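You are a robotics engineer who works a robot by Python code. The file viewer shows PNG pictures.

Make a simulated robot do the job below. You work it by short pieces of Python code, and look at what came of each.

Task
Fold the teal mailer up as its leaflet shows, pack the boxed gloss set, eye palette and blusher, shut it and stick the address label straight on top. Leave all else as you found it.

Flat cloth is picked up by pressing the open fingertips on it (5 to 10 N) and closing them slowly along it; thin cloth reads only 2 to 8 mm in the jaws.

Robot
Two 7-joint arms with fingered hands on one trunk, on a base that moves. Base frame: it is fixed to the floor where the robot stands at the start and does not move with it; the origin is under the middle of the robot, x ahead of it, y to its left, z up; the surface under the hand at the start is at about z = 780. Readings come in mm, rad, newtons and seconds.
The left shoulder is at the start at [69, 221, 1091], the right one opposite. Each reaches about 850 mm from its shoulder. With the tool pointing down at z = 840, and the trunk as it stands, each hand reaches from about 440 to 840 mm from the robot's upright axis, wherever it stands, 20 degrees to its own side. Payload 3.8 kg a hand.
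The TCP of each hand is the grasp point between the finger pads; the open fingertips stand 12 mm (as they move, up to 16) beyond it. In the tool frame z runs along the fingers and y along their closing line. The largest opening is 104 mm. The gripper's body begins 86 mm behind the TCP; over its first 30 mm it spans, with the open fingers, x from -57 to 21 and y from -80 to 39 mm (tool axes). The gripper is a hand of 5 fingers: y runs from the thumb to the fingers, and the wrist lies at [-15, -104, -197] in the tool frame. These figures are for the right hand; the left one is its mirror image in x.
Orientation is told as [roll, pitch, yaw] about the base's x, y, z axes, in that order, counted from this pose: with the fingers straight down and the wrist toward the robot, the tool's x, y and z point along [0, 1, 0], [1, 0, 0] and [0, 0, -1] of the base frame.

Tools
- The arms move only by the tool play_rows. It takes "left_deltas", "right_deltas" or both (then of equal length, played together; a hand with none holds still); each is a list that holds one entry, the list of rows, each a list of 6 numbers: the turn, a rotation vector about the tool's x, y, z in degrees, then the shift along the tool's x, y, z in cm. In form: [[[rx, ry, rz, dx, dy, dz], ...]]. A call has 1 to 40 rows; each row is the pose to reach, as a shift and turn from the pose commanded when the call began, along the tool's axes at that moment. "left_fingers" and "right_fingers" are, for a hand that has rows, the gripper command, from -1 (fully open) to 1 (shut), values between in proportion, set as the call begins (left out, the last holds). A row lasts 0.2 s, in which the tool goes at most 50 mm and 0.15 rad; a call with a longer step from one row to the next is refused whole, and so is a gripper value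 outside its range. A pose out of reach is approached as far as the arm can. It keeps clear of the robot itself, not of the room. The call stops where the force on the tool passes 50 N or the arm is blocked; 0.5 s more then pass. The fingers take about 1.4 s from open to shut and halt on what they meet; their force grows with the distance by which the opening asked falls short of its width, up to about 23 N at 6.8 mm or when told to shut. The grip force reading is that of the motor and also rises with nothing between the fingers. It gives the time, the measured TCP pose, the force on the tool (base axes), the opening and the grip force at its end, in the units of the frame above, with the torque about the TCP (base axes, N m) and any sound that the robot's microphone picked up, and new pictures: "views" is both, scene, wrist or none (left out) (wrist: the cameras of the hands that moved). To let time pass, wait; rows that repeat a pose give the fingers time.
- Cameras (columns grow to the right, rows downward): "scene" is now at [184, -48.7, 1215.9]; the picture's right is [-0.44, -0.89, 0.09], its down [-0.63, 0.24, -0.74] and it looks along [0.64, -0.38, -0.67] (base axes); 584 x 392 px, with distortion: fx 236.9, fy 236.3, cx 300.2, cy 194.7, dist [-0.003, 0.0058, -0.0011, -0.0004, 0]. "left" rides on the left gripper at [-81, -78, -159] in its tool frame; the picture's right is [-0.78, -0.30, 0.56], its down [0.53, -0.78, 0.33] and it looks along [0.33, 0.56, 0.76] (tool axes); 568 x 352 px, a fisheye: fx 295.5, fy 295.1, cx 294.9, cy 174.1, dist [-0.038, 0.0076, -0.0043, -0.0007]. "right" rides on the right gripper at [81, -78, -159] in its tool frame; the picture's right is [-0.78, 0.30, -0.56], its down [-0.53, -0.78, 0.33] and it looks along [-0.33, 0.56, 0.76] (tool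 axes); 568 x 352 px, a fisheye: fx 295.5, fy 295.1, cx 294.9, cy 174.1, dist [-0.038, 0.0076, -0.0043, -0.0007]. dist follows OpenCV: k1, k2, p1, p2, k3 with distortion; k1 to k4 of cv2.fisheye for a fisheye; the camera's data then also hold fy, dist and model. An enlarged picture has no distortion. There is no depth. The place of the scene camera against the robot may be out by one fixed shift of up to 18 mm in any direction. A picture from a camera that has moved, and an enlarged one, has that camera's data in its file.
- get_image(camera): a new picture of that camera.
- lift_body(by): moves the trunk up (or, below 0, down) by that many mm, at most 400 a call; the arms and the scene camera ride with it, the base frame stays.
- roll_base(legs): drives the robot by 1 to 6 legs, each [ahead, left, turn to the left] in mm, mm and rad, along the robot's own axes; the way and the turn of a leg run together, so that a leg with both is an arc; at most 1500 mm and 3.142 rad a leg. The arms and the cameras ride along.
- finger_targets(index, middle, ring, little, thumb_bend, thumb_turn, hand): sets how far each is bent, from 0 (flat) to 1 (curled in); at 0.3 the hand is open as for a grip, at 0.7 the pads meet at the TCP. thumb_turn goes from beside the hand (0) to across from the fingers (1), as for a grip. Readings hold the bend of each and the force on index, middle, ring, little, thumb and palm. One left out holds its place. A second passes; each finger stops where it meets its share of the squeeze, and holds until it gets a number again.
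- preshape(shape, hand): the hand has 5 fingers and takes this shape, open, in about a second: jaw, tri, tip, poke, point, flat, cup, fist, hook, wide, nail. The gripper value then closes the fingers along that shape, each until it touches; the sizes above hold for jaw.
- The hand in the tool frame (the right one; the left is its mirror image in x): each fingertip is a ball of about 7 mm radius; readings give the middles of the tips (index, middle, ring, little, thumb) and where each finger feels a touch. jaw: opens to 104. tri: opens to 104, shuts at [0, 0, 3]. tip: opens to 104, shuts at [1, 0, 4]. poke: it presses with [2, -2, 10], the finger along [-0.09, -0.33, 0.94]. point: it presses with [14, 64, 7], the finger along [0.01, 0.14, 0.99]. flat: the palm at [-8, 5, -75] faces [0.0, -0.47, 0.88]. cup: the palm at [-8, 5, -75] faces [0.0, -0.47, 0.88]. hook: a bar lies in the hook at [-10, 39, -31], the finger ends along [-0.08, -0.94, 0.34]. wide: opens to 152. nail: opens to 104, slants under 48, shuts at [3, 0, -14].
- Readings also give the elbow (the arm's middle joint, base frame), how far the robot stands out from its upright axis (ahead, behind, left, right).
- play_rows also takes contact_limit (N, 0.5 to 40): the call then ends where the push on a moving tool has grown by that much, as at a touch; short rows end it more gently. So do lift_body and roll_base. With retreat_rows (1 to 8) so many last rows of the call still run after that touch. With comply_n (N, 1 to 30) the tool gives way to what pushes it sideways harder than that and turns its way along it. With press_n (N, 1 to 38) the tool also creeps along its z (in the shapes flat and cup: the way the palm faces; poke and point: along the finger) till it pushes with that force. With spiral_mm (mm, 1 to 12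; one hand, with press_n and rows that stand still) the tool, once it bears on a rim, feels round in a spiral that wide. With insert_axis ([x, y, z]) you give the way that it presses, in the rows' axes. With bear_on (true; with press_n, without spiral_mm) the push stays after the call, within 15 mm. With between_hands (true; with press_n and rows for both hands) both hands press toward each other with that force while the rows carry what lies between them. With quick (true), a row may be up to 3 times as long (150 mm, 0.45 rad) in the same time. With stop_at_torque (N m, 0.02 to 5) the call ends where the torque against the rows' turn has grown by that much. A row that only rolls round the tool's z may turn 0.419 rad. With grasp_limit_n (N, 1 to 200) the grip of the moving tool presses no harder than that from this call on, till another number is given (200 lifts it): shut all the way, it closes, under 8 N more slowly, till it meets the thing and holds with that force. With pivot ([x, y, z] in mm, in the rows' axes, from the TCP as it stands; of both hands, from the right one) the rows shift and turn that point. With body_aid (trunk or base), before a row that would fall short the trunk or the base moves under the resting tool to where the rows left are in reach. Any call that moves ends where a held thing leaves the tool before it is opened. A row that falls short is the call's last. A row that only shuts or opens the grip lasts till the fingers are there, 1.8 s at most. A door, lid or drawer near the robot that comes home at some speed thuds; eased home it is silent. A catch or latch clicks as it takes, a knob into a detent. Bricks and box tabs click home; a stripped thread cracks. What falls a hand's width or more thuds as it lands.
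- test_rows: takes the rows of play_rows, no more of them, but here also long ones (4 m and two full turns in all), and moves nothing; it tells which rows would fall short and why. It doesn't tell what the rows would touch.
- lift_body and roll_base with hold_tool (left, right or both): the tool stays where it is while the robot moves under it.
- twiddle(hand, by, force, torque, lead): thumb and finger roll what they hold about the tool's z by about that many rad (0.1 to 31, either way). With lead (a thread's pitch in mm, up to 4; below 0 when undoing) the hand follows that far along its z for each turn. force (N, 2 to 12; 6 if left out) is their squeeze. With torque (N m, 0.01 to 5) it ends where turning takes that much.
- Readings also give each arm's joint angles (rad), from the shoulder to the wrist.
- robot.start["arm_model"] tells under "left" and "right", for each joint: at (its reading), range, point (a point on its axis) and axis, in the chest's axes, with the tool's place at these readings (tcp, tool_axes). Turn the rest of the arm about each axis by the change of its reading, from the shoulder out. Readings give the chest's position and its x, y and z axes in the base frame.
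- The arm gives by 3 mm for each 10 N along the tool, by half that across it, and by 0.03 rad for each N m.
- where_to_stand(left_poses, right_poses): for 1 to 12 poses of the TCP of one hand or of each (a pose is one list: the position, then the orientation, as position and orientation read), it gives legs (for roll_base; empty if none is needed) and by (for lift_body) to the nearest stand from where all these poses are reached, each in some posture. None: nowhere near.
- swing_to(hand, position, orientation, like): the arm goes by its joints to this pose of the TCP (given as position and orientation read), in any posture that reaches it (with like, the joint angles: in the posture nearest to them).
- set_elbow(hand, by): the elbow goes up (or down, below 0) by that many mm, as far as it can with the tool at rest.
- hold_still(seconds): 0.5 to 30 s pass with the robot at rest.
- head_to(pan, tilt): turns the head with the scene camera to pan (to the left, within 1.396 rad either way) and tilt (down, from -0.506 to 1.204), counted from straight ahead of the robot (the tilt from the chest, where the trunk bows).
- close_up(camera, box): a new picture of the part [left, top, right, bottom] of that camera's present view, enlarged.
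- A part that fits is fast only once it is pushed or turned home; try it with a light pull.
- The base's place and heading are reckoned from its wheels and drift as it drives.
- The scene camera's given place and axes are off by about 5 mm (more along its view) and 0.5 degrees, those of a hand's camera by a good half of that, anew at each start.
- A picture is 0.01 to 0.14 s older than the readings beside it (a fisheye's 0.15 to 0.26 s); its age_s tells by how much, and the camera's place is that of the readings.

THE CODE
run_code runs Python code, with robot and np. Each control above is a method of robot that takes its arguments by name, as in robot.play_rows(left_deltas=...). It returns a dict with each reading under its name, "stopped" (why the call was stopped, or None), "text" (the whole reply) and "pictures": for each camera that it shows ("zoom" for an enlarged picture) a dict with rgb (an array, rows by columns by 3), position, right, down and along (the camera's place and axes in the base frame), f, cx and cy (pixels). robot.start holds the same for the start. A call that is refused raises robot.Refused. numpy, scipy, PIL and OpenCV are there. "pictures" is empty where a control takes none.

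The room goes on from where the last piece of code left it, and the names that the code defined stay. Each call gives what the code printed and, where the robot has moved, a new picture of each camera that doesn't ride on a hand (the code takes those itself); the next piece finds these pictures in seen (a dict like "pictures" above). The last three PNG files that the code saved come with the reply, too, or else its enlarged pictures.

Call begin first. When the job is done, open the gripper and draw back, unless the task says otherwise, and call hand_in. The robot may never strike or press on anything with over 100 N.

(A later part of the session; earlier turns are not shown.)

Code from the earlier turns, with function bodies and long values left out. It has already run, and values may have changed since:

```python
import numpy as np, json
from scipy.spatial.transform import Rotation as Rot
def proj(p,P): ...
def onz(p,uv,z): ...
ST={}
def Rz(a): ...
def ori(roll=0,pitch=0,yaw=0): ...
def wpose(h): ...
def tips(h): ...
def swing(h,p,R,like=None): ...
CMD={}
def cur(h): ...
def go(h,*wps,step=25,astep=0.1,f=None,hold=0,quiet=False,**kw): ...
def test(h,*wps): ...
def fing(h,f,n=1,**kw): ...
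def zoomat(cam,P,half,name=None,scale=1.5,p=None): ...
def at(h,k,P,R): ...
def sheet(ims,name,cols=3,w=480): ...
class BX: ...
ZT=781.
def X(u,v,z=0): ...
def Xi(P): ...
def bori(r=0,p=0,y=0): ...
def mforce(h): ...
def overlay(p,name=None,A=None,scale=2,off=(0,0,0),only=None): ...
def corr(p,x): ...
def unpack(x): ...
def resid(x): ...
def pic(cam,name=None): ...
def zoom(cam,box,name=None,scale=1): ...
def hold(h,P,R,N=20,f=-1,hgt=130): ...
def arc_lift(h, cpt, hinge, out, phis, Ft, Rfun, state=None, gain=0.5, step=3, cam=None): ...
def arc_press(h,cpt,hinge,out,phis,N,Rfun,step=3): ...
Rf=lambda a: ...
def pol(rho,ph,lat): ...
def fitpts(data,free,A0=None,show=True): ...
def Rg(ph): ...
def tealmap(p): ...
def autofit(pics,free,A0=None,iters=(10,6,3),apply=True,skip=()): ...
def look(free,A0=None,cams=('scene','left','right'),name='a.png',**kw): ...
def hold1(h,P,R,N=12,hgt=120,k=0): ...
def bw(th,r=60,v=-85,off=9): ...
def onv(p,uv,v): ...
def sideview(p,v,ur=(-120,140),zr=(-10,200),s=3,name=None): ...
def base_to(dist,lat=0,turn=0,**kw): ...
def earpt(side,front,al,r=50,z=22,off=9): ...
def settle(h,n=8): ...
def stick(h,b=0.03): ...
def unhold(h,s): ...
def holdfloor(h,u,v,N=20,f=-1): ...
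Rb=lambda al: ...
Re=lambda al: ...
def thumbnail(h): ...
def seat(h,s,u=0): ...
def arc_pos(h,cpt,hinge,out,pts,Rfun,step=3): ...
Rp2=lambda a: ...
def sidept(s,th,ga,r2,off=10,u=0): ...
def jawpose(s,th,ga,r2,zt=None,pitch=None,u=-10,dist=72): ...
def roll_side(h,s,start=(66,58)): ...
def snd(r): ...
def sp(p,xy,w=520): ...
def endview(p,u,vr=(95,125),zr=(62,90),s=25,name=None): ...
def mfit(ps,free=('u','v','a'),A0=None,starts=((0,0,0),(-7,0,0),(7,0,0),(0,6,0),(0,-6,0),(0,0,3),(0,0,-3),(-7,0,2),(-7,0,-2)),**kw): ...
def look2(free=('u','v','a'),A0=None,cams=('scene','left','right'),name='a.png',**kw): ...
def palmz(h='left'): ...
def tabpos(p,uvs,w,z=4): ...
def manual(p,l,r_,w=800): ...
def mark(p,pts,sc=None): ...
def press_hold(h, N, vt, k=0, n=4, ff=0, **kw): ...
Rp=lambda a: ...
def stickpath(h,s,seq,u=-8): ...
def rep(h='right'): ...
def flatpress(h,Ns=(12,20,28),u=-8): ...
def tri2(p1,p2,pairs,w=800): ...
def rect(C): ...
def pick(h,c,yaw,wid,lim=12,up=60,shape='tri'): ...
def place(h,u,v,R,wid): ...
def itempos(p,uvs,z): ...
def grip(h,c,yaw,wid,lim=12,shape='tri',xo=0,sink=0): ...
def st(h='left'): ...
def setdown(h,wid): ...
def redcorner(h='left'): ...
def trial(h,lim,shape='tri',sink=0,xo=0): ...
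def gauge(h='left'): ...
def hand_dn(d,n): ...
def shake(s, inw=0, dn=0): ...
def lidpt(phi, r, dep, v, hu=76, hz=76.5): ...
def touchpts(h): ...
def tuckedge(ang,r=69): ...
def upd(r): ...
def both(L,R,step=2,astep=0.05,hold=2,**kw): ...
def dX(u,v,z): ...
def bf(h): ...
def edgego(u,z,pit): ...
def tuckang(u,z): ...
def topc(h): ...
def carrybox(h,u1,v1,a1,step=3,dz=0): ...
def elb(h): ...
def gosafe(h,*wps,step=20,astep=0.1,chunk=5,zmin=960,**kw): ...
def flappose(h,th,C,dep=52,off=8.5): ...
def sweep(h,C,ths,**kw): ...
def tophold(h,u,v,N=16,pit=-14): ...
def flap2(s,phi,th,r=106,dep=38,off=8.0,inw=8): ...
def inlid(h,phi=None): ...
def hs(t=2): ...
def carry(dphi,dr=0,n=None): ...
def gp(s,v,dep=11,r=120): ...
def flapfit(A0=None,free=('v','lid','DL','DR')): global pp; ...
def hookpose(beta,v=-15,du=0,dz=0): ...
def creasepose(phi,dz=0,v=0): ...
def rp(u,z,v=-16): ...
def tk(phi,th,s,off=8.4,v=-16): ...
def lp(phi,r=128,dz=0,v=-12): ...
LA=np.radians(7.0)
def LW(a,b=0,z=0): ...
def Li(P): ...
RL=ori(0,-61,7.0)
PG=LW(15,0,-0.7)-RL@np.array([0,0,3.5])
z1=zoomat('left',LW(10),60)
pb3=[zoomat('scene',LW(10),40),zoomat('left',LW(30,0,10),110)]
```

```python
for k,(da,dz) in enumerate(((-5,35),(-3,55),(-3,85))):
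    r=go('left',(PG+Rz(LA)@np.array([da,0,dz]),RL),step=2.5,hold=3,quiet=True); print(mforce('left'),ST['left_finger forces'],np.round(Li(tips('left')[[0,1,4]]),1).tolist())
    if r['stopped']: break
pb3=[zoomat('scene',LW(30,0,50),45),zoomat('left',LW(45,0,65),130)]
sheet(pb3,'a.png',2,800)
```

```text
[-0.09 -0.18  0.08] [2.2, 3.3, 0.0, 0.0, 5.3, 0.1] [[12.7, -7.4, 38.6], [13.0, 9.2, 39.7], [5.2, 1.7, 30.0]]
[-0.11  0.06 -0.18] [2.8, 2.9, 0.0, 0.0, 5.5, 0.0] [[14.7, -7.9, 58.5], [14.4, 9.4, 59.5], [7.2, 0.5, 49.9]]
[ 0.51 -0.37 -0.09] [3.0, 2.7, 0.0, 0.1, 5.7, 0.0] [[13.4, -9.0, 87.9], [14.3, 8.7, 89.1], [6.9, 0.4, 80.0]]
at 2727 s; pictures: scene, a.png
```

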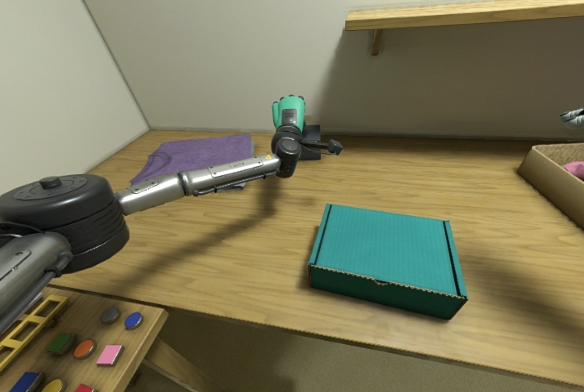

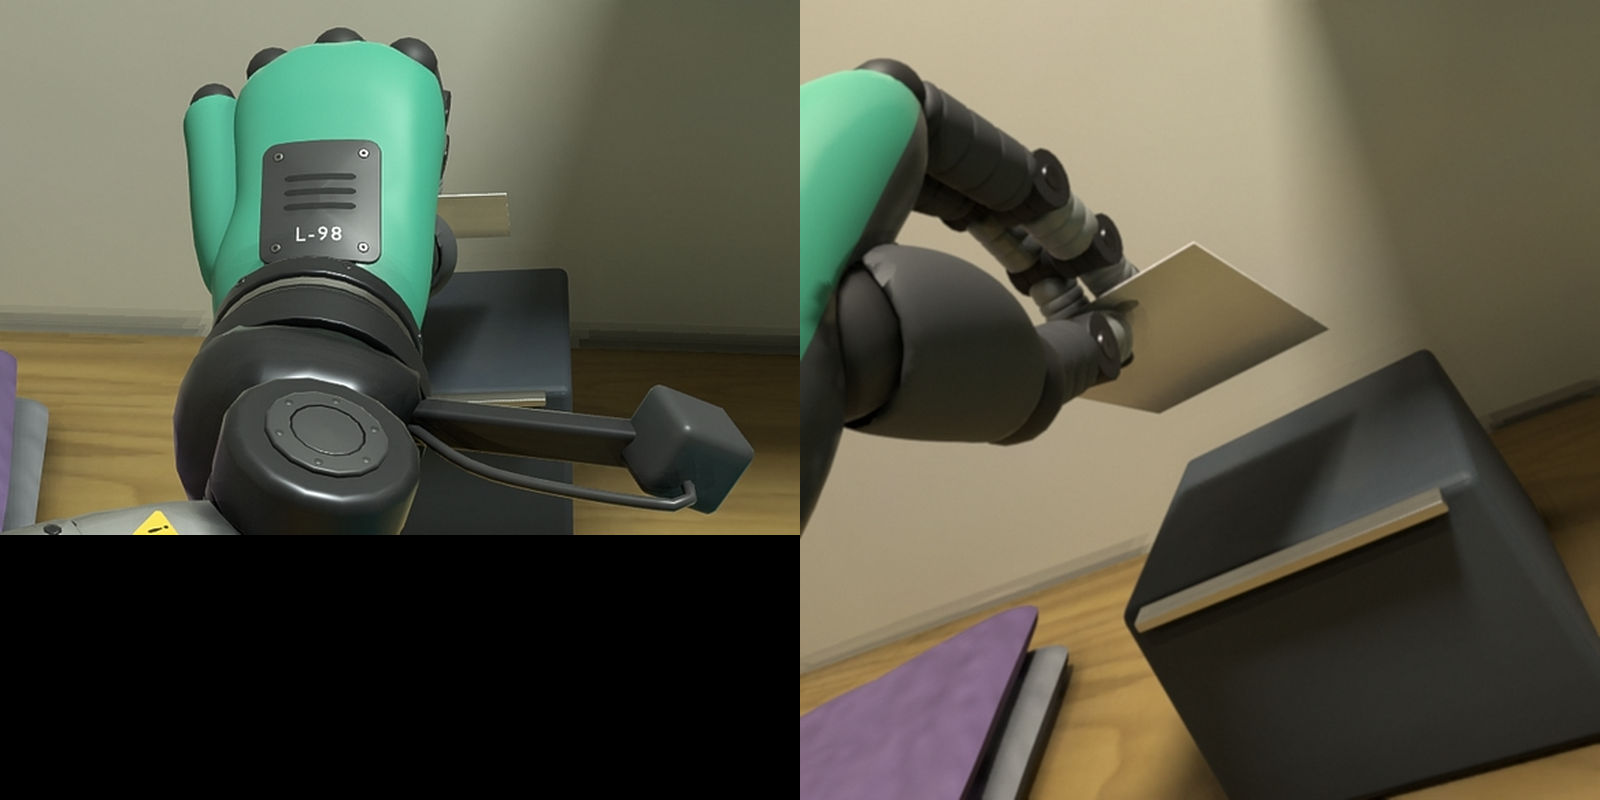

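```python
p0,R0=cur('left'); go('left',p0+[-30,0,35],step=6,quiet=True)
base_to(700,0); upd(robot.head_to(pan=0.0,tilt=0.62)); st('left')
CMD.clear()
RP=bori(0,-61,0)
test('left',(X(-40,0,190),RP),(X(-47,0,97),RP),(X(-80,0,97),RP))
pp=[zoomat('scene',X(0,0,60),70),pic('left'),pic('right')]
A=autofit(pp[:1]+pp[2:],['u','v','a'],iters=(6,3,2))
sheet([overlay(p,None,None,1.5) for p in pp],'a.png',2,800)
```

```text
t=2731 stop=
 left p=[ 23.2 338.5 976. ] o=[  0.  -60.7   6.7] F=[ 0.1 -0.1 -0.7] open=0.0 ff=[2.8, 2.3, 0.0, 0.1, 5.2, 0.0]
 right p=[-312.9 -122.4 1022.2] o=[  0.2 -10.   43.7] F=[-0.1  0.1  0.7] open=0.0 ff=[0.0, 0.0, 0.0, 0.0, 0.0, 0.1]
base [-780.9  194.1    0. ] -6.93 [804.0, 357.0, 465.0, 458.0]
2731.9 0.0 [2.8, 2.3, 0.0, 0.1, 5.2, 0.1] [[-9.3, -0.2, 1.9], [9.1, -0.4, 3.2], None, None, [-0.7, 0.2, 2.8]]
every row is in reach
left fingertips at the last pose, as now bent (base frame): [[530.0, -88.0, 881.0], [536.0, -71.0, 882.0], [480.0, -33.0, 907.0], [480.0, -20.0, 908.0], [527.0, -77.0, 872.0]]
fit {'u': '-86.8(0.5)', 'v': '113.7(0.4)', 'a': '-7.1(0.4)'} n 186 med 0.43
at 2732 s; pictures: scene, a.png
```

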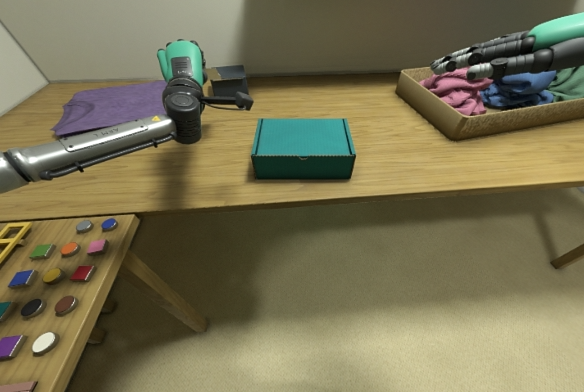

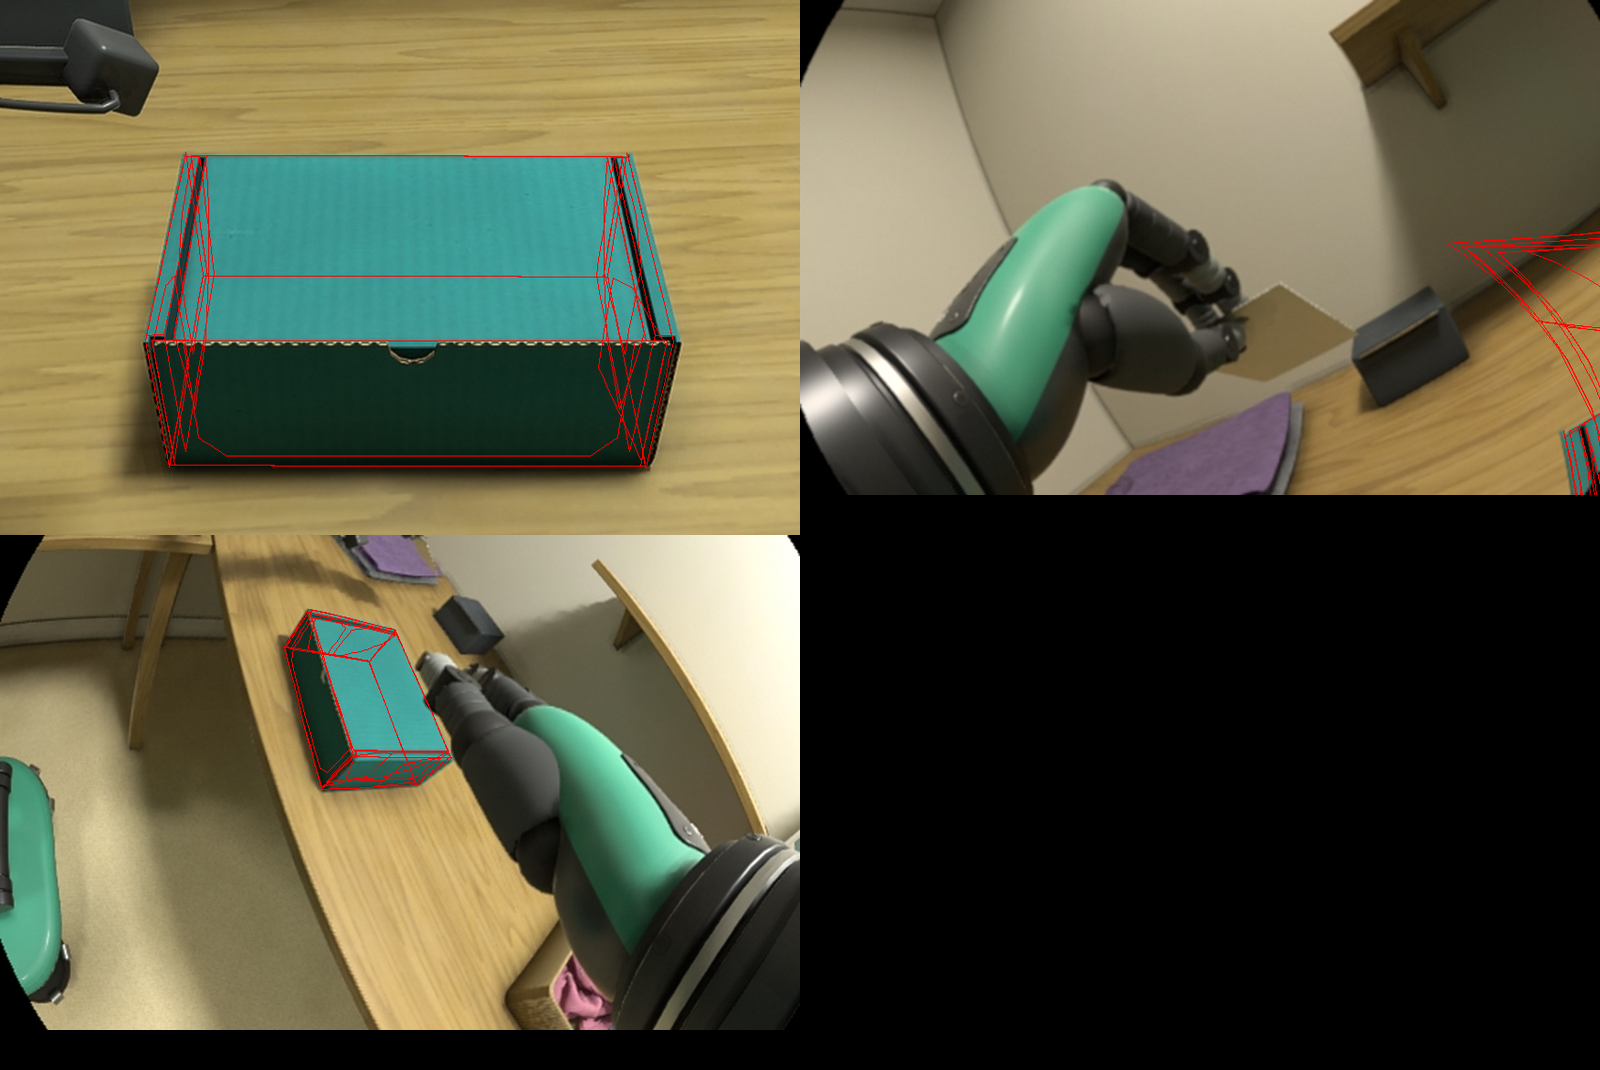

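```python
upd(robot.set_elbow(hand='right',by=-180)); print(np.round(elb('right')),ST['right_joint angles'])
gosafe('left',(X(-25,0,178),RP),step=9,astep=0.03,chunk=10,zmin=950); st('left')
RS=bori(0,-14,68)
gosafe('right',at('right',1,X(20,-150,175),RS),step=20,zmin=900)
pc=[zoomat('scene',X(10,0,120),60),zoomat('left',X(15,0,150),110),zoomat('right',X(15,0,135),70)]
sheet(pc,'a.png',2,800)
```

```text
[-710. -319. 1132.] [-0.344, 1.775, 0.85, 1.908, -0.983, 1.002, 2.688]
left elbow [-409.  476.  999.] [1.532, 0.456, -1.581, 1.744, -0.428, -1.321, 1.693]
2741.1 0.0 [2.8, 2.9, 0.1, 0.0, 5.7, 0.1] [[-9.4, -0.1, 2.7], [9.2, 1.1, 3.4], None, None, [0.8, -0.2, 3.9]]
right elbow [-530. -234. 1118.] [-1.112, 2.41, 1.094, 0.939, -0.374, 1.073, 1.806]
at 2745 s; pictures: scene, a.png
```

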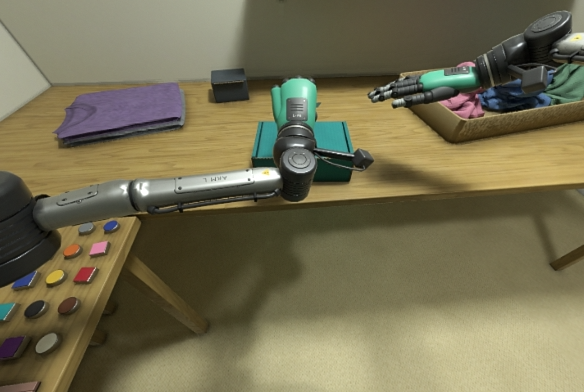

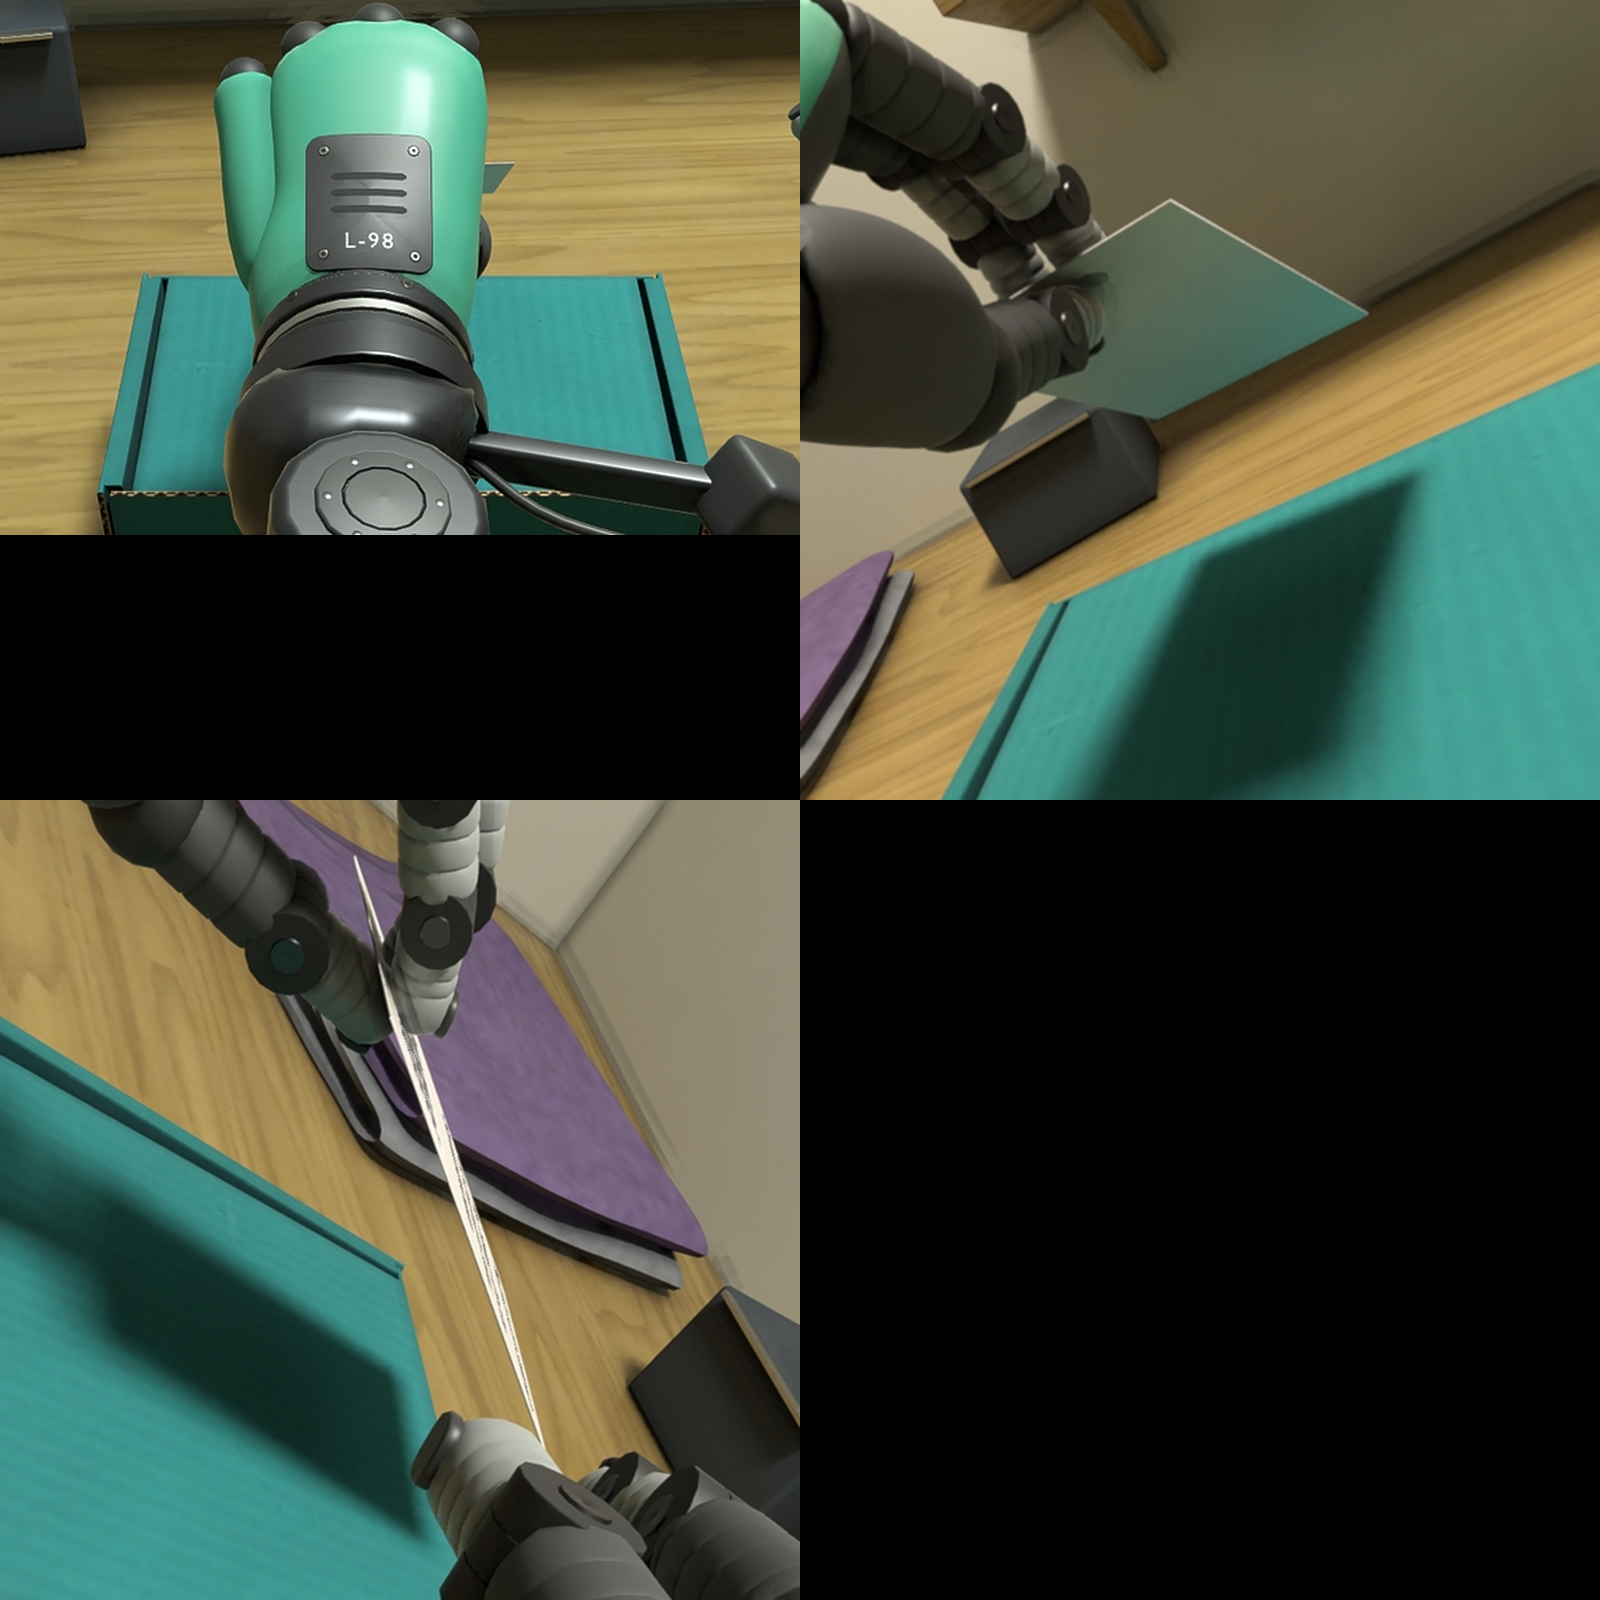

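```python
from scipy.optimize import least_squares
LC=np.array([[113.8,37.85,0],[113.8,-37.85,0],[0,-37.85,0],[0,37.85,0]])  # far-left, far-right, near-right, near-left
def labfit(obs,x0,lines=()):
    def P(x): return x[:3]+Rot.from_euler('ZYX',x[3:],degrees=True).apply(LC)
    def res(x):
        C=P(x); r=[]
        for p,i,uv in obs: 
            k=800/p['rgb'].shape[1]; r+=list(proj(p,X(*C[i]))*k-np.array(uv))
        for p,i,j,uv in lines:
            k=800/p['rgb'].shape[1]; a,b=proj(p,X(*C[i]))*k,proj(p,X(*C[j]))*k; d=(b-a)/np.linalg.norm(b-a); r.append(d[0]*(uv[1]-a[1])-d[1]*(uv[0]-a[0]))
        return np.array(r)
    s=least_squares(res,np.array(x0,float)); print('near mid',np.round(s.x[:3],1),'yaw,pitch,roll',np.round(s.x[3:],1),'res',np.round(s.fun,1)); print(np.round(P(s.x),1)); return s.x,P(s.x)
xl,CLb=labfit([(pc[1],2,(371,200)),(pc[1],1,(568,313)),(pc[1],0,(360,418)),(pc[0],2,(514,163)),(pc[2],3,(355,57)),(pc[2],2,(391,216))],[-35,0,183,0,33,0],
   lines=[(pc[1],2,3,(215,296)),(pc[1],0,3,(235,391)),(pc[2],1,2,(541,640))])
print(np.round(Xi(tips('left')[[0,1,4]]),1))
k=pc[0]['rgb'].shape[1]/800
for nm,uv,z in (('BL',(143,273),78.5),('BR',(661,273),78.5),('FL',(99,491),78)): print(nm,np.round(Xi(onz(pc[0],np.array(uv)*k,ZT+z)),1))
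k=pc[1]['rgb'].shape[1]/800
for nm,uv,z in (('BL',(250,602),78.5),('back',(799,366),78.5),('left',(143,798),78.5)): print(nm,np.round(Xi(onz(pc[1],np.array(uv)*k,ZT+z)),1))
```

```text
near mid [-31.4   1.2 183.8] yaw,pitch,roll [-3.5 32.6 -1. ] res [-5.3 -3.2 -1.5 -2.5 -2.6 -1.6 -0.4  1.9 -3.   4.2 -0.8  4.3 -4.4 -1.3
  5. ]
[[ 66.2  33.1 121.9]
 [ 62.3 -42.5 123. ]
 [-33.3 -36.6 184.4]
 [-29.4  39.  183.3]]
[[-1.980e+01 -8.700e+00  1.826e+02]
 [-1.970e+01  9.500e+00  1.803e+02]
 [-2.610e+01  1.000e-01  1.717e+02]]
BL [ 76.8 115.1  78.5]
BR [  77.6 -117.    78.5]
FL [-76.1 114.2  78. ]
BL [ 75.9 111.   78.5]
back [ 73.3 -86.3  78.5]
left [-10.8 110.2  78.5]
at 2745 s; pictures: none, as the robot has not moved
```

```python
p0,R0=cur('left'); Fm=X(*((CLb[0]+CLb[1])/2)); Q=Rz(np.radians(2.8))
tgt=X(59.5,-1.5,86.5)
go('left',(tgt+Q@(p0-Fm),Q@R0),step=4,astep=0.01,hold=2,quiet=True); st('left'); print(np.round(Xi(cur('left')[0]),1))
RS2=bori(0,8,88)
test('right',at('right',1,X(105,-120,150),RS2))
gosafe('right',at('right',1,X(105,-120,150),RS2),step=20,zmin=900)
pc=[zoomat('scene',X(10,0,100),60),zoomat('left',X(15,0,110),110),zoomat('right',X(10,0,95),110)]
sheet(pc,'a.png',2,800)
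```

```text
2747.6 0.0 [2.7, 3.0, 0.0, 0.0, 5.8, 0.1] [[-8.1, -0.1, 3.2], [9.2, -0.2, 3.3], None, None, [-0.4, 0.2, 3.4]]
[-29.9  -1.2 142.1]
right hand would fall short: row 1, 2 (row 1: joint 1, 2 at its end (1 is at the shoulder); short by 40.0 mm and 0.175 rad; no clear posture reaches the last pose from here; it does with the base 200.0 mm ahead and 0.0 to the left; with body_aid the robot looks for a place from which the rows are in reach)
right fingertips at the last pose, as now bent (base frame): [[628.0, -257.0, 939.0], [652.0, -258.0, 931.0], [670.0, -274.0, 937.0], [682.0, -302.0, 954.0], [588.0, -279.0, 966.0]]
t=2749 stop=
 left p=[-115.5  117.3  923.4] o=[  0.1 -60.8  -3.6] F=[-0.2  0.1  0.1] open=0.0 ff=[2.8, 2.7, 0.0, 0.0, 5.5, 0.0]
 right p=[-124.6 -118.8  914.8] o=[ -0.6 -10.5  64.5] F=[-0.2  0.   0.4] open=0.0 ff=[0.0, 0.0, 0.0, 0.0, 0.0, 0.0]
 EXTRA: right hand out of reach, approached as far as the arm can: row 2 (row 2: joint 1, 2 at its end (1 is at the shoulder); short by 20.0 mm and 0.087 rad)
Traceback (most recent call last):
  File "code254", line 7, in <module>
    gosafe('right',at('right',1,X(105,-120,150),RS2),step=20,zmin=900)
    ~~~~~~^^^^^^^^^^^^^^^^^^^^^^^^^^^^^^^^^^^^^^^^^^^^^^^^^^^^^^^^^^^^
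  File "code207", line 9, in gosafe
    r=play(L=seq[i:i+chunk],**kw) if h=='left' else play(R=seq[i:i+chunk],**kw)
                                                    ~~~~^^^^^^^^^^^^^^^^^^^^^^^
  File "code28", line 7, in play
    brief(r); raise Short('short')
              ^^^^^^^^^^^^^^^^^^^^
Short: short
at 2749 s; pictures: scene
```

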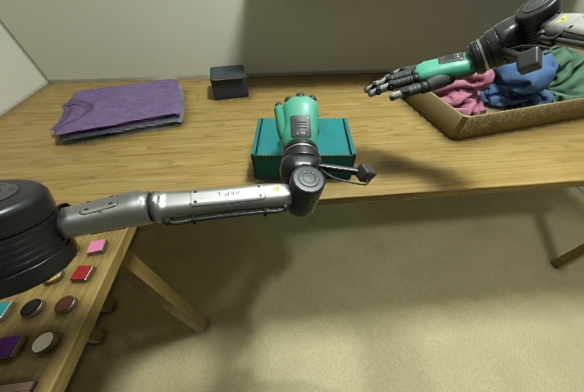

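```python
CMD.pop('right',None)
go('right',(X(-90,-270,260),bori(0,-14,55)),(X(-130,-360,330),bori(0,-14,45)),step=20,quiet=True); print(ST['right_joint angles'],np.round(elb('right')))
try:
    r=swing('right',X(-130,-380,330),bori(0,-14,45),like=[1.5,0.9,-1.3,1.7,1.3,-1.0,0.0]); CMD.pop('right',None)
    print(r['stopped'],ST['right_joint angles'],np.round(elb('right')))
except robot.Refused as e: print(e)
st('left'); print(np.round(Xi(wpose('left')[0]),1))
for RR,P in ((bori(0,0,60),X(90,-110,150)),(bori(0,-5,55),X(45,-5,90)),(bori(0,0,70),X(90,-110,150))):
    test('right',at('right',1,P,RR))
```

```text
[-0.412, 1.944, 0.962, 1.386, -0.784, 1.171, 2.47] [-680. -305. 1169.]
None [2.091, 1.243, -1.351, 1.326, 2.073, -1.356, -0.607] [-658. -311. 1117.]
2757.8 0.0 [2.8, 3.2, 0.0, 0.0, 5.7, 0.0] [[-9.0, 1.2, 3.3], [8.7, 0.6, 2.5], None, None, [0.7, 0.4, 3.1]]
[-28.9  -0.6 141.5]
every row is in reach
right fingertips at the last pose, as now bent (base frame): [[623.0, -233.0, 941.0], [644.0, -243.0, 935.0], [652.0, -266.0, 940.0], [649.0, -297.0, 953.0], [575.0, -235.0, 963.0]]
every row is in reach
right fingertips at the last pose, as now bent (base frame): [[620.0, -117.0, 880.0], [641.0, -129.0, 875.0], [647.0, -153.0, 879.0], [640.0, -184.0, 890.0], [570.0, -116.0, 898.0]]
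right hand would fall short: row 3 (row 3: the arm is stretched; short by 57.0 mm and 0.087 rad; no clear posture reaches the last pose from here; it does with the base 100.0 mm ahead and 0.0 to the left; it does with the tool turned by [-0.349, -0.401, 0.0] rad about the base axes; with body_aid the robot looks for a place from which the rows are in reach)
right fingertips at the last pose, as now bent (base frame): [[621.0, -236.0, 941.0], [644.0, -243.0, 935.0], [656.0, -265.0, 940.0], [658.0, -296.0, 953.0], [574.0, -247.0, 963.0]]
at 2758 s; pictures: scene
```

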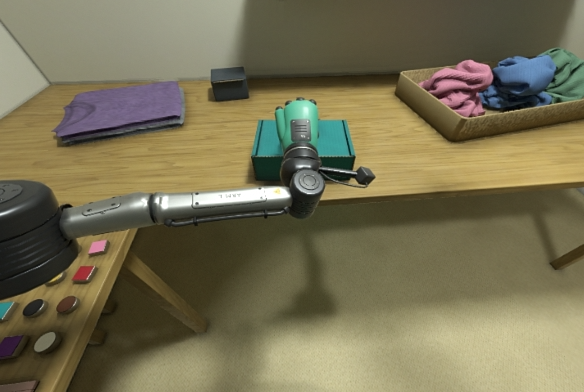

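```python
RS2=bori(0,0,57)
gosafe('right',at('right',1,X(85,-105,150),RS2),step=20,zmin=900)
pc=[zoomat('scene',X(10,0,100),60),zoomat('left',X(15,0,110),110),zoomat('right',X(10,0,95),110)]
sheet(pc,'a.png',2,800)
```

```text
right elbow [-475. -154. 1090.] [1.796, 0.41, -1.44, 0.59, 1.953, -1.215, -0.888]
at 2763 s; pictures: scene, a.png
```

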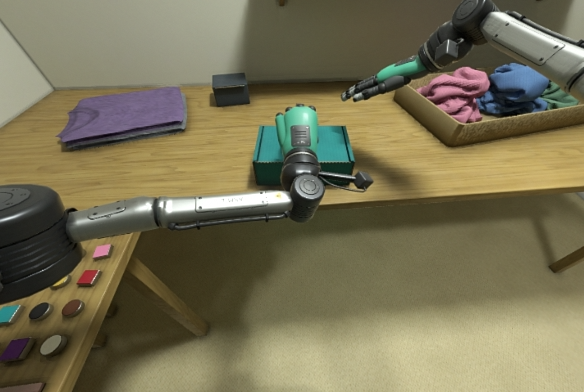

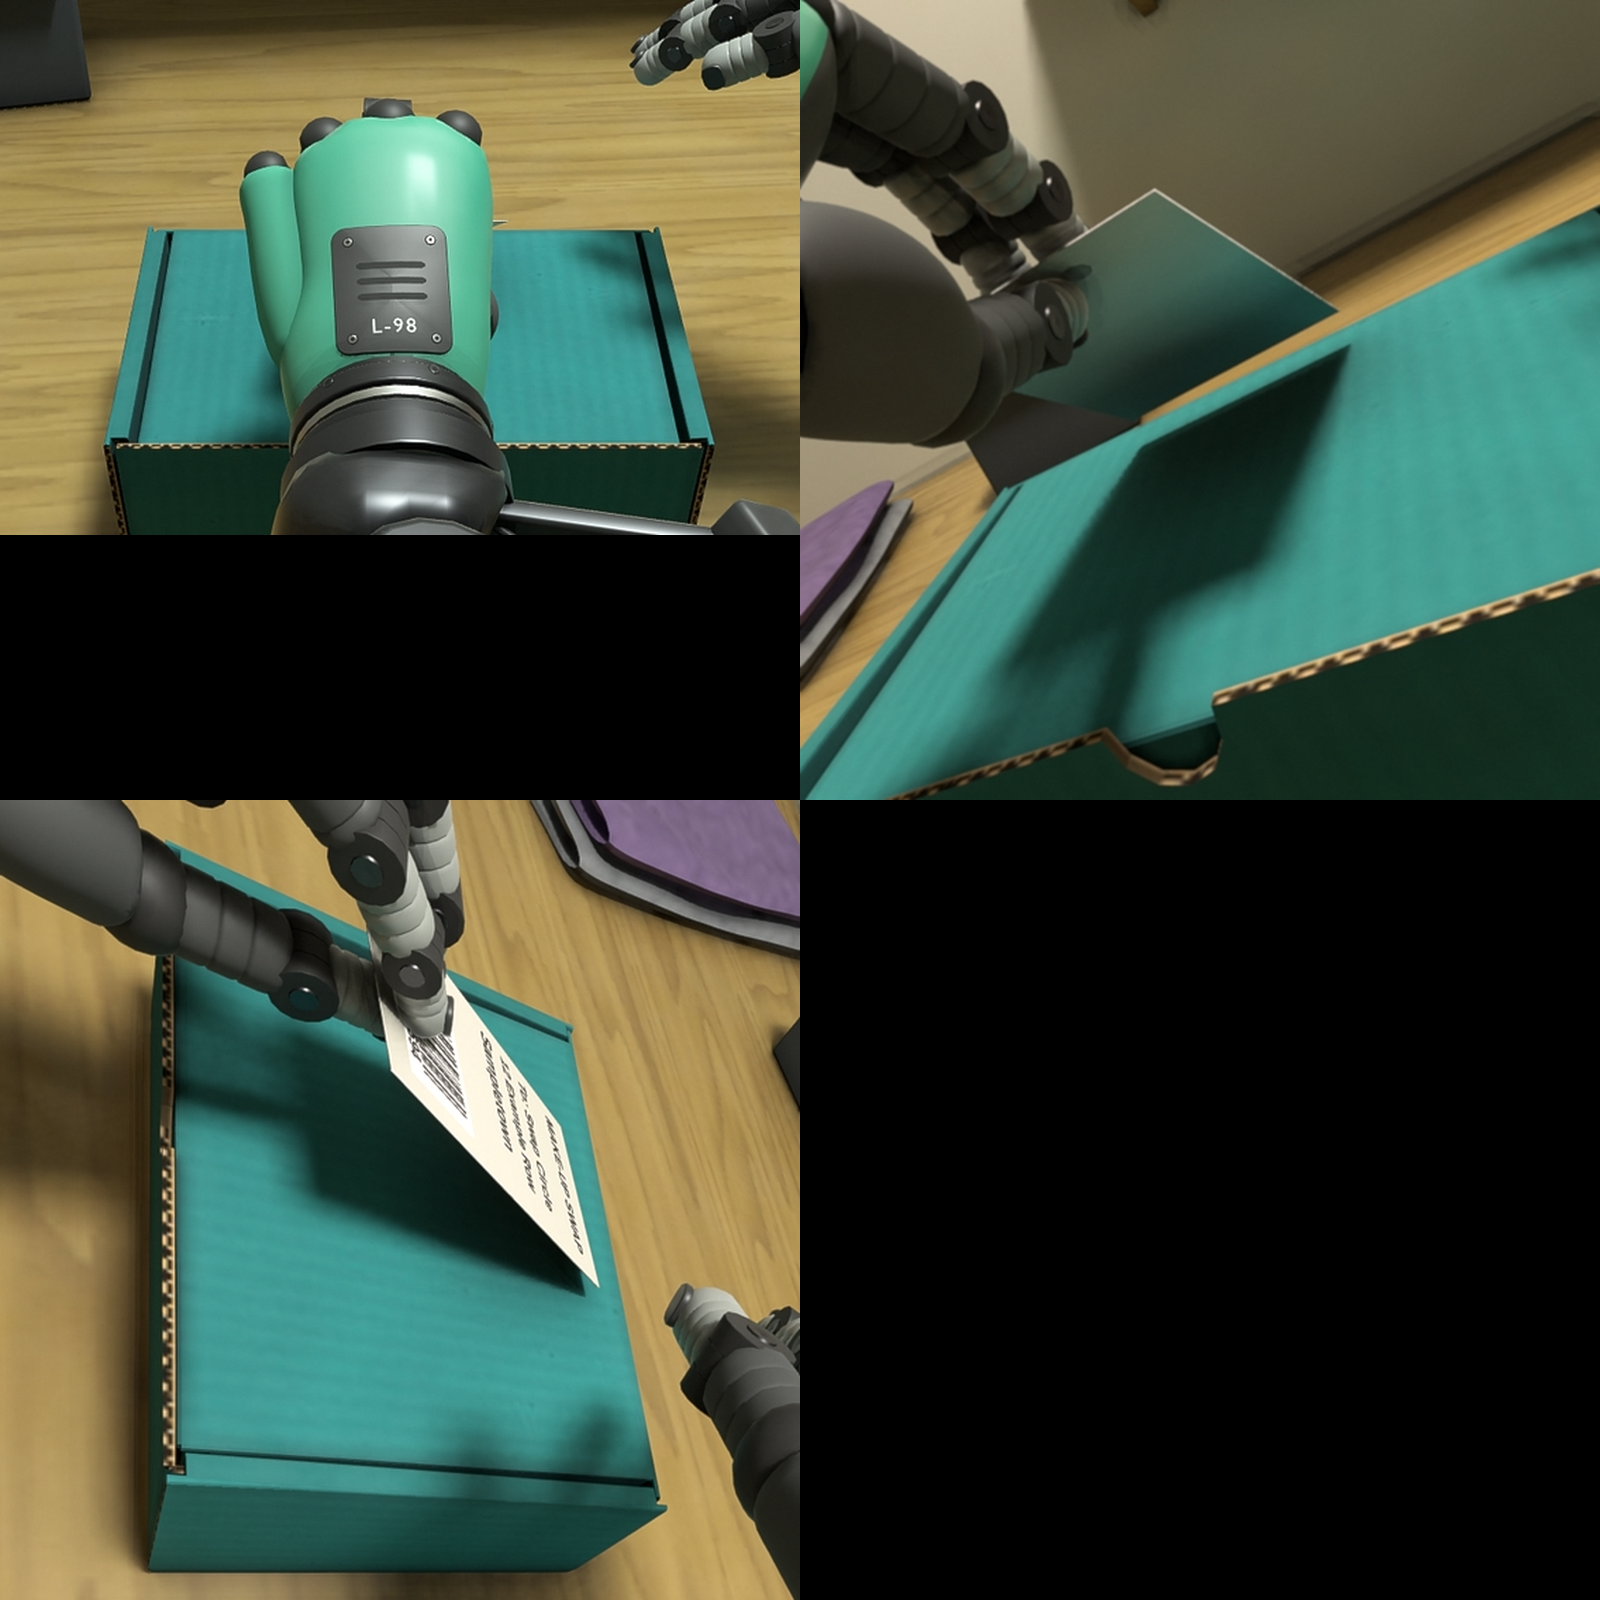

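```python
xl,CLb=labfit([(pc[1],2,(355,189)),(pc[1],1,(538,312)),(pc[1],0,(336,420)),(pc[0],2,(509,221)),(pc[2],2,(391,270)),(pc[2],1,(599,487)),(pc[2],0,(561,330)),(pc[2],3,(369,131))],[-35,0,148,0,33,0])
def onlid(p,uv,z=78.5): return Xi(onz(p,np.array(uv)*p['rgb'].shape[1]/800,ZT+z))
def ang(a,b): d=b-a; return round((np.degrees(np.arctan2(d[1],d[0]))+45)%90-45,1)
for nm,p,a,b in (('scene back',pc[0],(172,231),(635,231)),('scene front',pc[0],(115,447),(702,447)),('left back',pc[1],(221,488),(795,210)),('right back',pc[2],(571,240),(654,680)),('right side',pc[2],(168,682),(665,710)),('right front',pc[2],(168,160),(170,665))):
    A_,B_=onlid(p,a),onlid(p,b); print(nm,np.round(A_[:2],1),np.round(B_[:2],1),ang(A_,B_))
for nm,p,a,b in (('left far edge',pc[1],(336,420),(538,312)),('right far edge',pc[2],(561,330),(599,487))):
    z=CLb[:2,2].mean(); A_,B_=onlid(p,a,z),onlid(p,b,z); print(nm,np.round(A_,1),np.round(B_,1),ang(A_,B_))
```

```text
near mid [-32.8   1.2 141.2] yaw,pitch,roll [ 0.7 30.9 -6.8] res [  0.9  12.5  -1.2 -10.    7.7   8.3  -4.6   1.2  13.   17.7  14.6  10.
   2.8  16.9 -15.  -39.7]
[[ 62.   39.9  78.9]
 [ 67.5 -35.2  86.5]
 [-30.1 -36.4 145. ]
 [-35.6  38.7 137.4]]
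scene back [ 73.5 103.9] [  74.3 -106.1] 0.2
scene front [-78.8 110. ] [ -78.3 -113.1] 0.1
left back [61.6 93.2] [  66.9 -107.2] 1.5
right back [ 75.9 104.5] [  76.9 -105.9] 0.3
right side [ -74.7 -118.4] [  79.3 -117.6] 0.3
right front [-75.3  58.7] [ -74.3 -113.8] 0.3
left far edge [60.6 40.  82.7] [ 71.3 -33.   82.7] 8.4
right far edge [59.3 44.  82.7] [ 64.4 -29.   82.7] 4.0
at 2763 s; pictures: none, as the robot has not moved
```

```python
oL=[(pc[1],2,(355,189)),(pc[1],1,(538,312)),(pc[1],0,(336,420))]; oR=[(pc[2],2,(391,270)),(pc[2],1,(599,487)),(pc[2],0,(561,330))]
lL=[(pc[1],2,3,(190,295)),(pc[1],0,3,(215,394))]; lR=[(pc[2],2,3,(372,145)),(pc[2],0,3,(455,185))]
xl,CLb=labfit(oL+oR+[(pc[0],2,(509,221))],[-35,0,148,0,33,0],lines=lL+lR)
labfit(oR,[-35,0,148,0,33,0],lines=lR); labfit(oL,[-35,0,148,0,33,0],lines=lL)
for nm,p,a,b in (('right far edge',pc[2],(561,330),(599,487)),):
    z=CLb[:2,2].mean(); A_,B_=onlid(p,a,z),onlid(p,b,z); print(nm,np.round(A_,1),np.round(B_,1),ang(A_,B_))
```

```text
near mid [-35.6   0.3 147. ] yaw,pitch,roll [ 1.6 33.  -1.6] res [-6.9  1.5 -1.9 -1.4 -5.9  0.3  1.2  6.6 -0.2  6.9  0.1  3.  -0.3 -0.2
 -2.8 -1.7  1.4  3.6]
[[ 58.2  40.7  84.1]
 [ 61.4 -34.9  85.9]
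 [-34.  -37.5 147.9]
 [-37.2  38.1 146.1]]
near mid [-34.5   5.  144.8] yaw,pitch,roll [ 1.2 32.6 -1.7] res [ 0.5 -0.3 -0.6  0.6  1.  -0.9  0.1  1. ]
[[ 60.   44.7  82.6]
 [ 62.7 -30.9  84.5]
 [-33.1 -32.8 145.8]
 [-35.9  42.8 143.9]]
near mid [-33.7  -0.3 146.2] yaw,pitch,roll [ 1.7 33.3 -2.1] res [-0.6  0.3  1.1 -1.1 -1.6  2.1  0.9 -2.1]
[[ 59.5  40.4  82.6]
 [ 63.3 -35.2  85. ]
 [-31.8 -38.1 147.4]
 [-35.6  37.5 145.1]]
right far edge [57.7 41.2 85. ] [ 62.7 -30.9  85. ] 4.0
at 2763 s; pictures: none, as the robot has not moved
```

```python
p0,R0=cur('left'); Fm=X(60.5,3.5,84.0); ax=Rz(BX.a)@np.array([np.cos(np.radians(33)),0,-np.sin(np.radians(33))])
Q=Rz(np.radians(-1.1))@Rot.from_rotvec(ax*np.radians(1.8)).as_matrix()
F0=X(59,-0.5,79.0); RQ=Q@R0; pq=F0+Q@(p0-Fm)
go('left',(pq+[0,0,5],RQ),step=2,astep=0.01,hold=1,quiet=True)
go('left',(pq,RQ),step=1,hold=2,quiet=True); print(bf('left'),ST['left_finger forces'])
def lab(al): 
    f=lambda a: np.array([-103.3*np.cos(np.radians(a)),0,103.3*np.sin(np.radians(a))])
    return (pq+dX(*(f(al)-f(33))),RQ)
for al in (30,26,22,18):
    go('left',lab(al),step=1.3,hold=2,quiet=True); print(al,bf('left'),ST['left_finger forces'],np.round(Xi(tips('left')[[0,1,4]]),1).tolist())
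pc=[zoomat('left',X(15,0,95),110),zoomat('right',X(10,0,90),110)]
sheet(pc,'a.png',2,800)
```

```text
[ 0.1  0.1 -0. ] [2.8, 2.7, 0.1, 0.1, 5.3, 0.0]
30 [ 0.1 -0.3 -0.1] [2.7, 2.7, 0.0, 0.0, 5.4, 0.0] [[-28.6, -13.4, 136.0], [-27.6, 4.6, 136.0], [-35.1, -4.5, 125.3]]
26 [ 0.4 -0.2  0. ] [2.9, 2.7, 0.1, 0.0, 5.4, 0.0] [[-31.4, -13.4, 130.5], [-30.4, 4.6, 130.5], [-37.9, -4.5, 119.8]]
22 [-0.5 -0.1  0.3] [2.9, 2.6, 0.1, 0.1, 5.5, 0.1] [[-33.9, -13.3, 123.4], [-32.9, 4.6, 123.4], [-40.4, -4.4, 112.7]]
18 [-0.2  0.2 -0.1] [3.0, 2.9, 0.0, 0.0, 5.7, 0.1] [[-37.2, -12.5, 114.9], [-36.2, 5.5, 114.9], [-43.7, -3.6, 104.2]]
at 2772 s; pictures: scene, a.png
```

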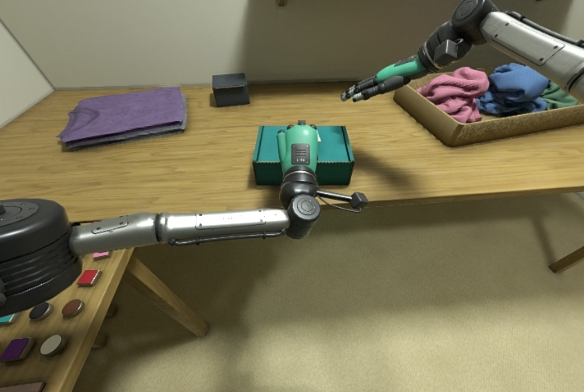

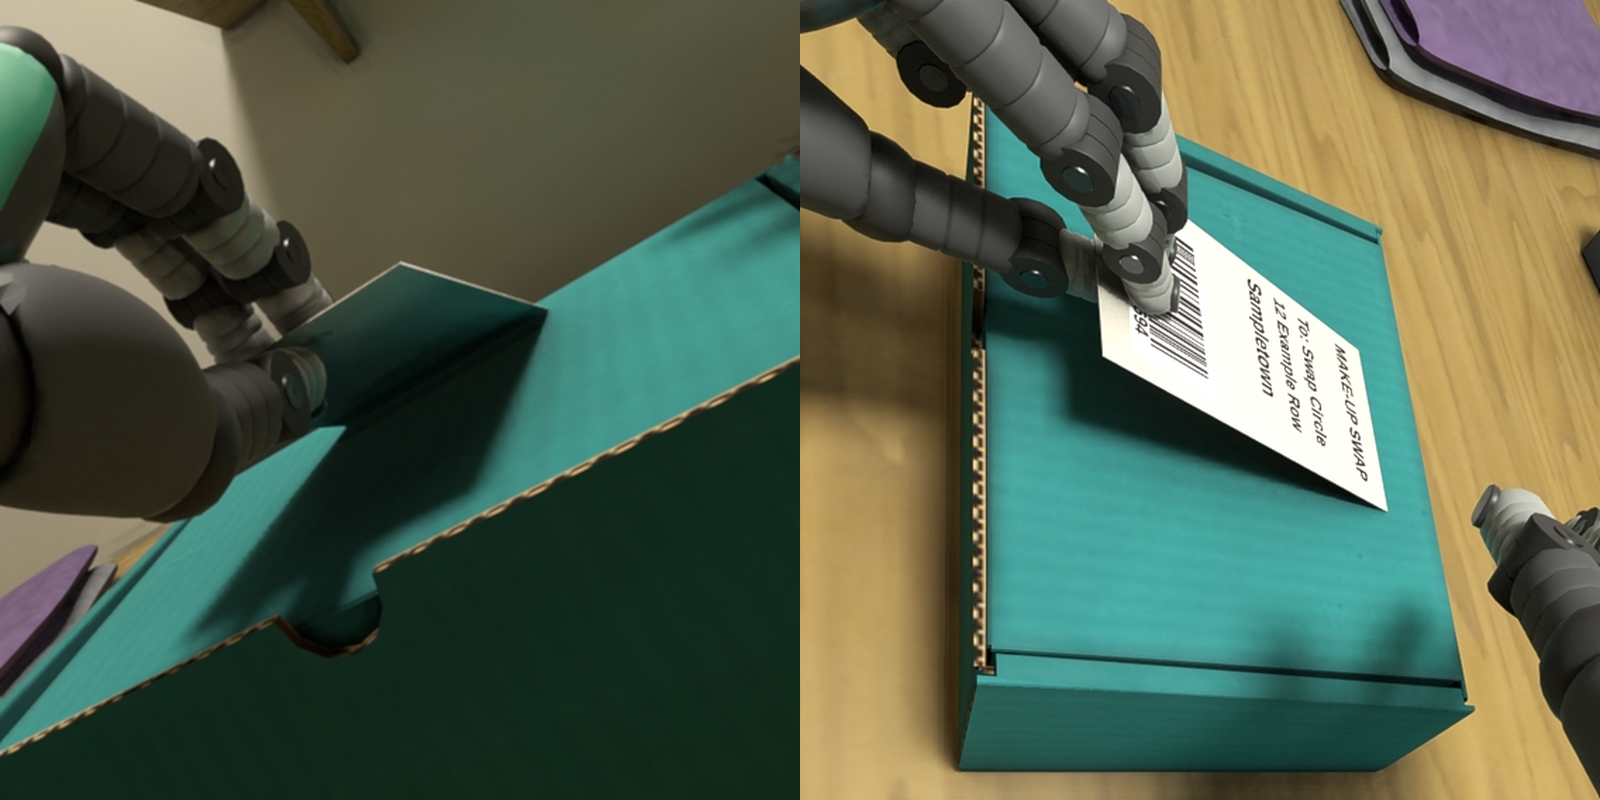

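```python
A_,B_=onlid(pc[1],(559,350),78.3),onlid(pc[1],(588,511),78.3); print('far edge',np.round(A_,1),np.round(B_,1),ang(A_,B_))
A_,B_=onlid(pc[1],(581,238)),onlid(pc[1],(663,684)); print('lid back',np.round(A_,1),np.round(B_,1),ang(A_,B_))
labfit([(pc[1],2,(302,357)),(pc[1],1,(588,511)),(pc[1],0,(559,350))],[-48,0,113,0,18,0],lines=[(pc[1],2,3,(297,240)),(pc[1],0,3,(392,223))])
for al in (15,12,10):
    r=go('left',lab(al),step=1.2,hold=2,quiet=True,contact_limit=1.5); print(al,bf('left'),ST['left_finger forces'],np.round(Xi(tips('left')[[0,1,4]]),1).tolist())
    if r['stopped']: break
pc=[zoomat('left',X(-30,0,88),80),zoomat('right',X(10,0,90),110)]
sheet(pc,'a.png',2,800)
```

```text
far edge [56.1 35.2 78.3] [ 56.8 -40.1  78.3] 0.5
lid back [ 77.7 105.6  78.5] [  76.5 -109.4   78.5] -0.3
near mid [-49.5  -1.2 113.4] yaw,pitch,roll [ 0.5 19.1  0.5] res [ 1.  -0.2 -0.7  0.   0.8  0.1  1.1  0. ]
[[ 57.8  37.5  76.4]
 [ 58.2 -38.2  75.9]
 [-49.3 -39.1 113.2]
 [-49.7  36.6 113.7]]
15 [ 0.  -0.6  0.3] [3.0, 2.5, 0.0, 0.0, 5.4, 0.0] [[-38.7, -12.5, 111.0], [-37.9, 5.2, 111.2], [-44.7, -3.8, 101.1]]
12 [-0.1  0.1  0.4] [3.5, 2.7, 0.0, 0.1, 6.1, 0.0] [[-40.9, -11.4, 105.7], [-40.2, 6.3, 105.9], [-47.1, -2.0, 95.0]]
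10 [ 0.2 -0.1  0.1] [3.6, 2.8, 0.0, 0.0, 6.2, 0.0] [[-39.5, -11.7, 101.8], [-39.5, 5.7, 102.0], [-45.7, -2.3, 91.1]]
at 2777 s; pictures: scene, a.png
```

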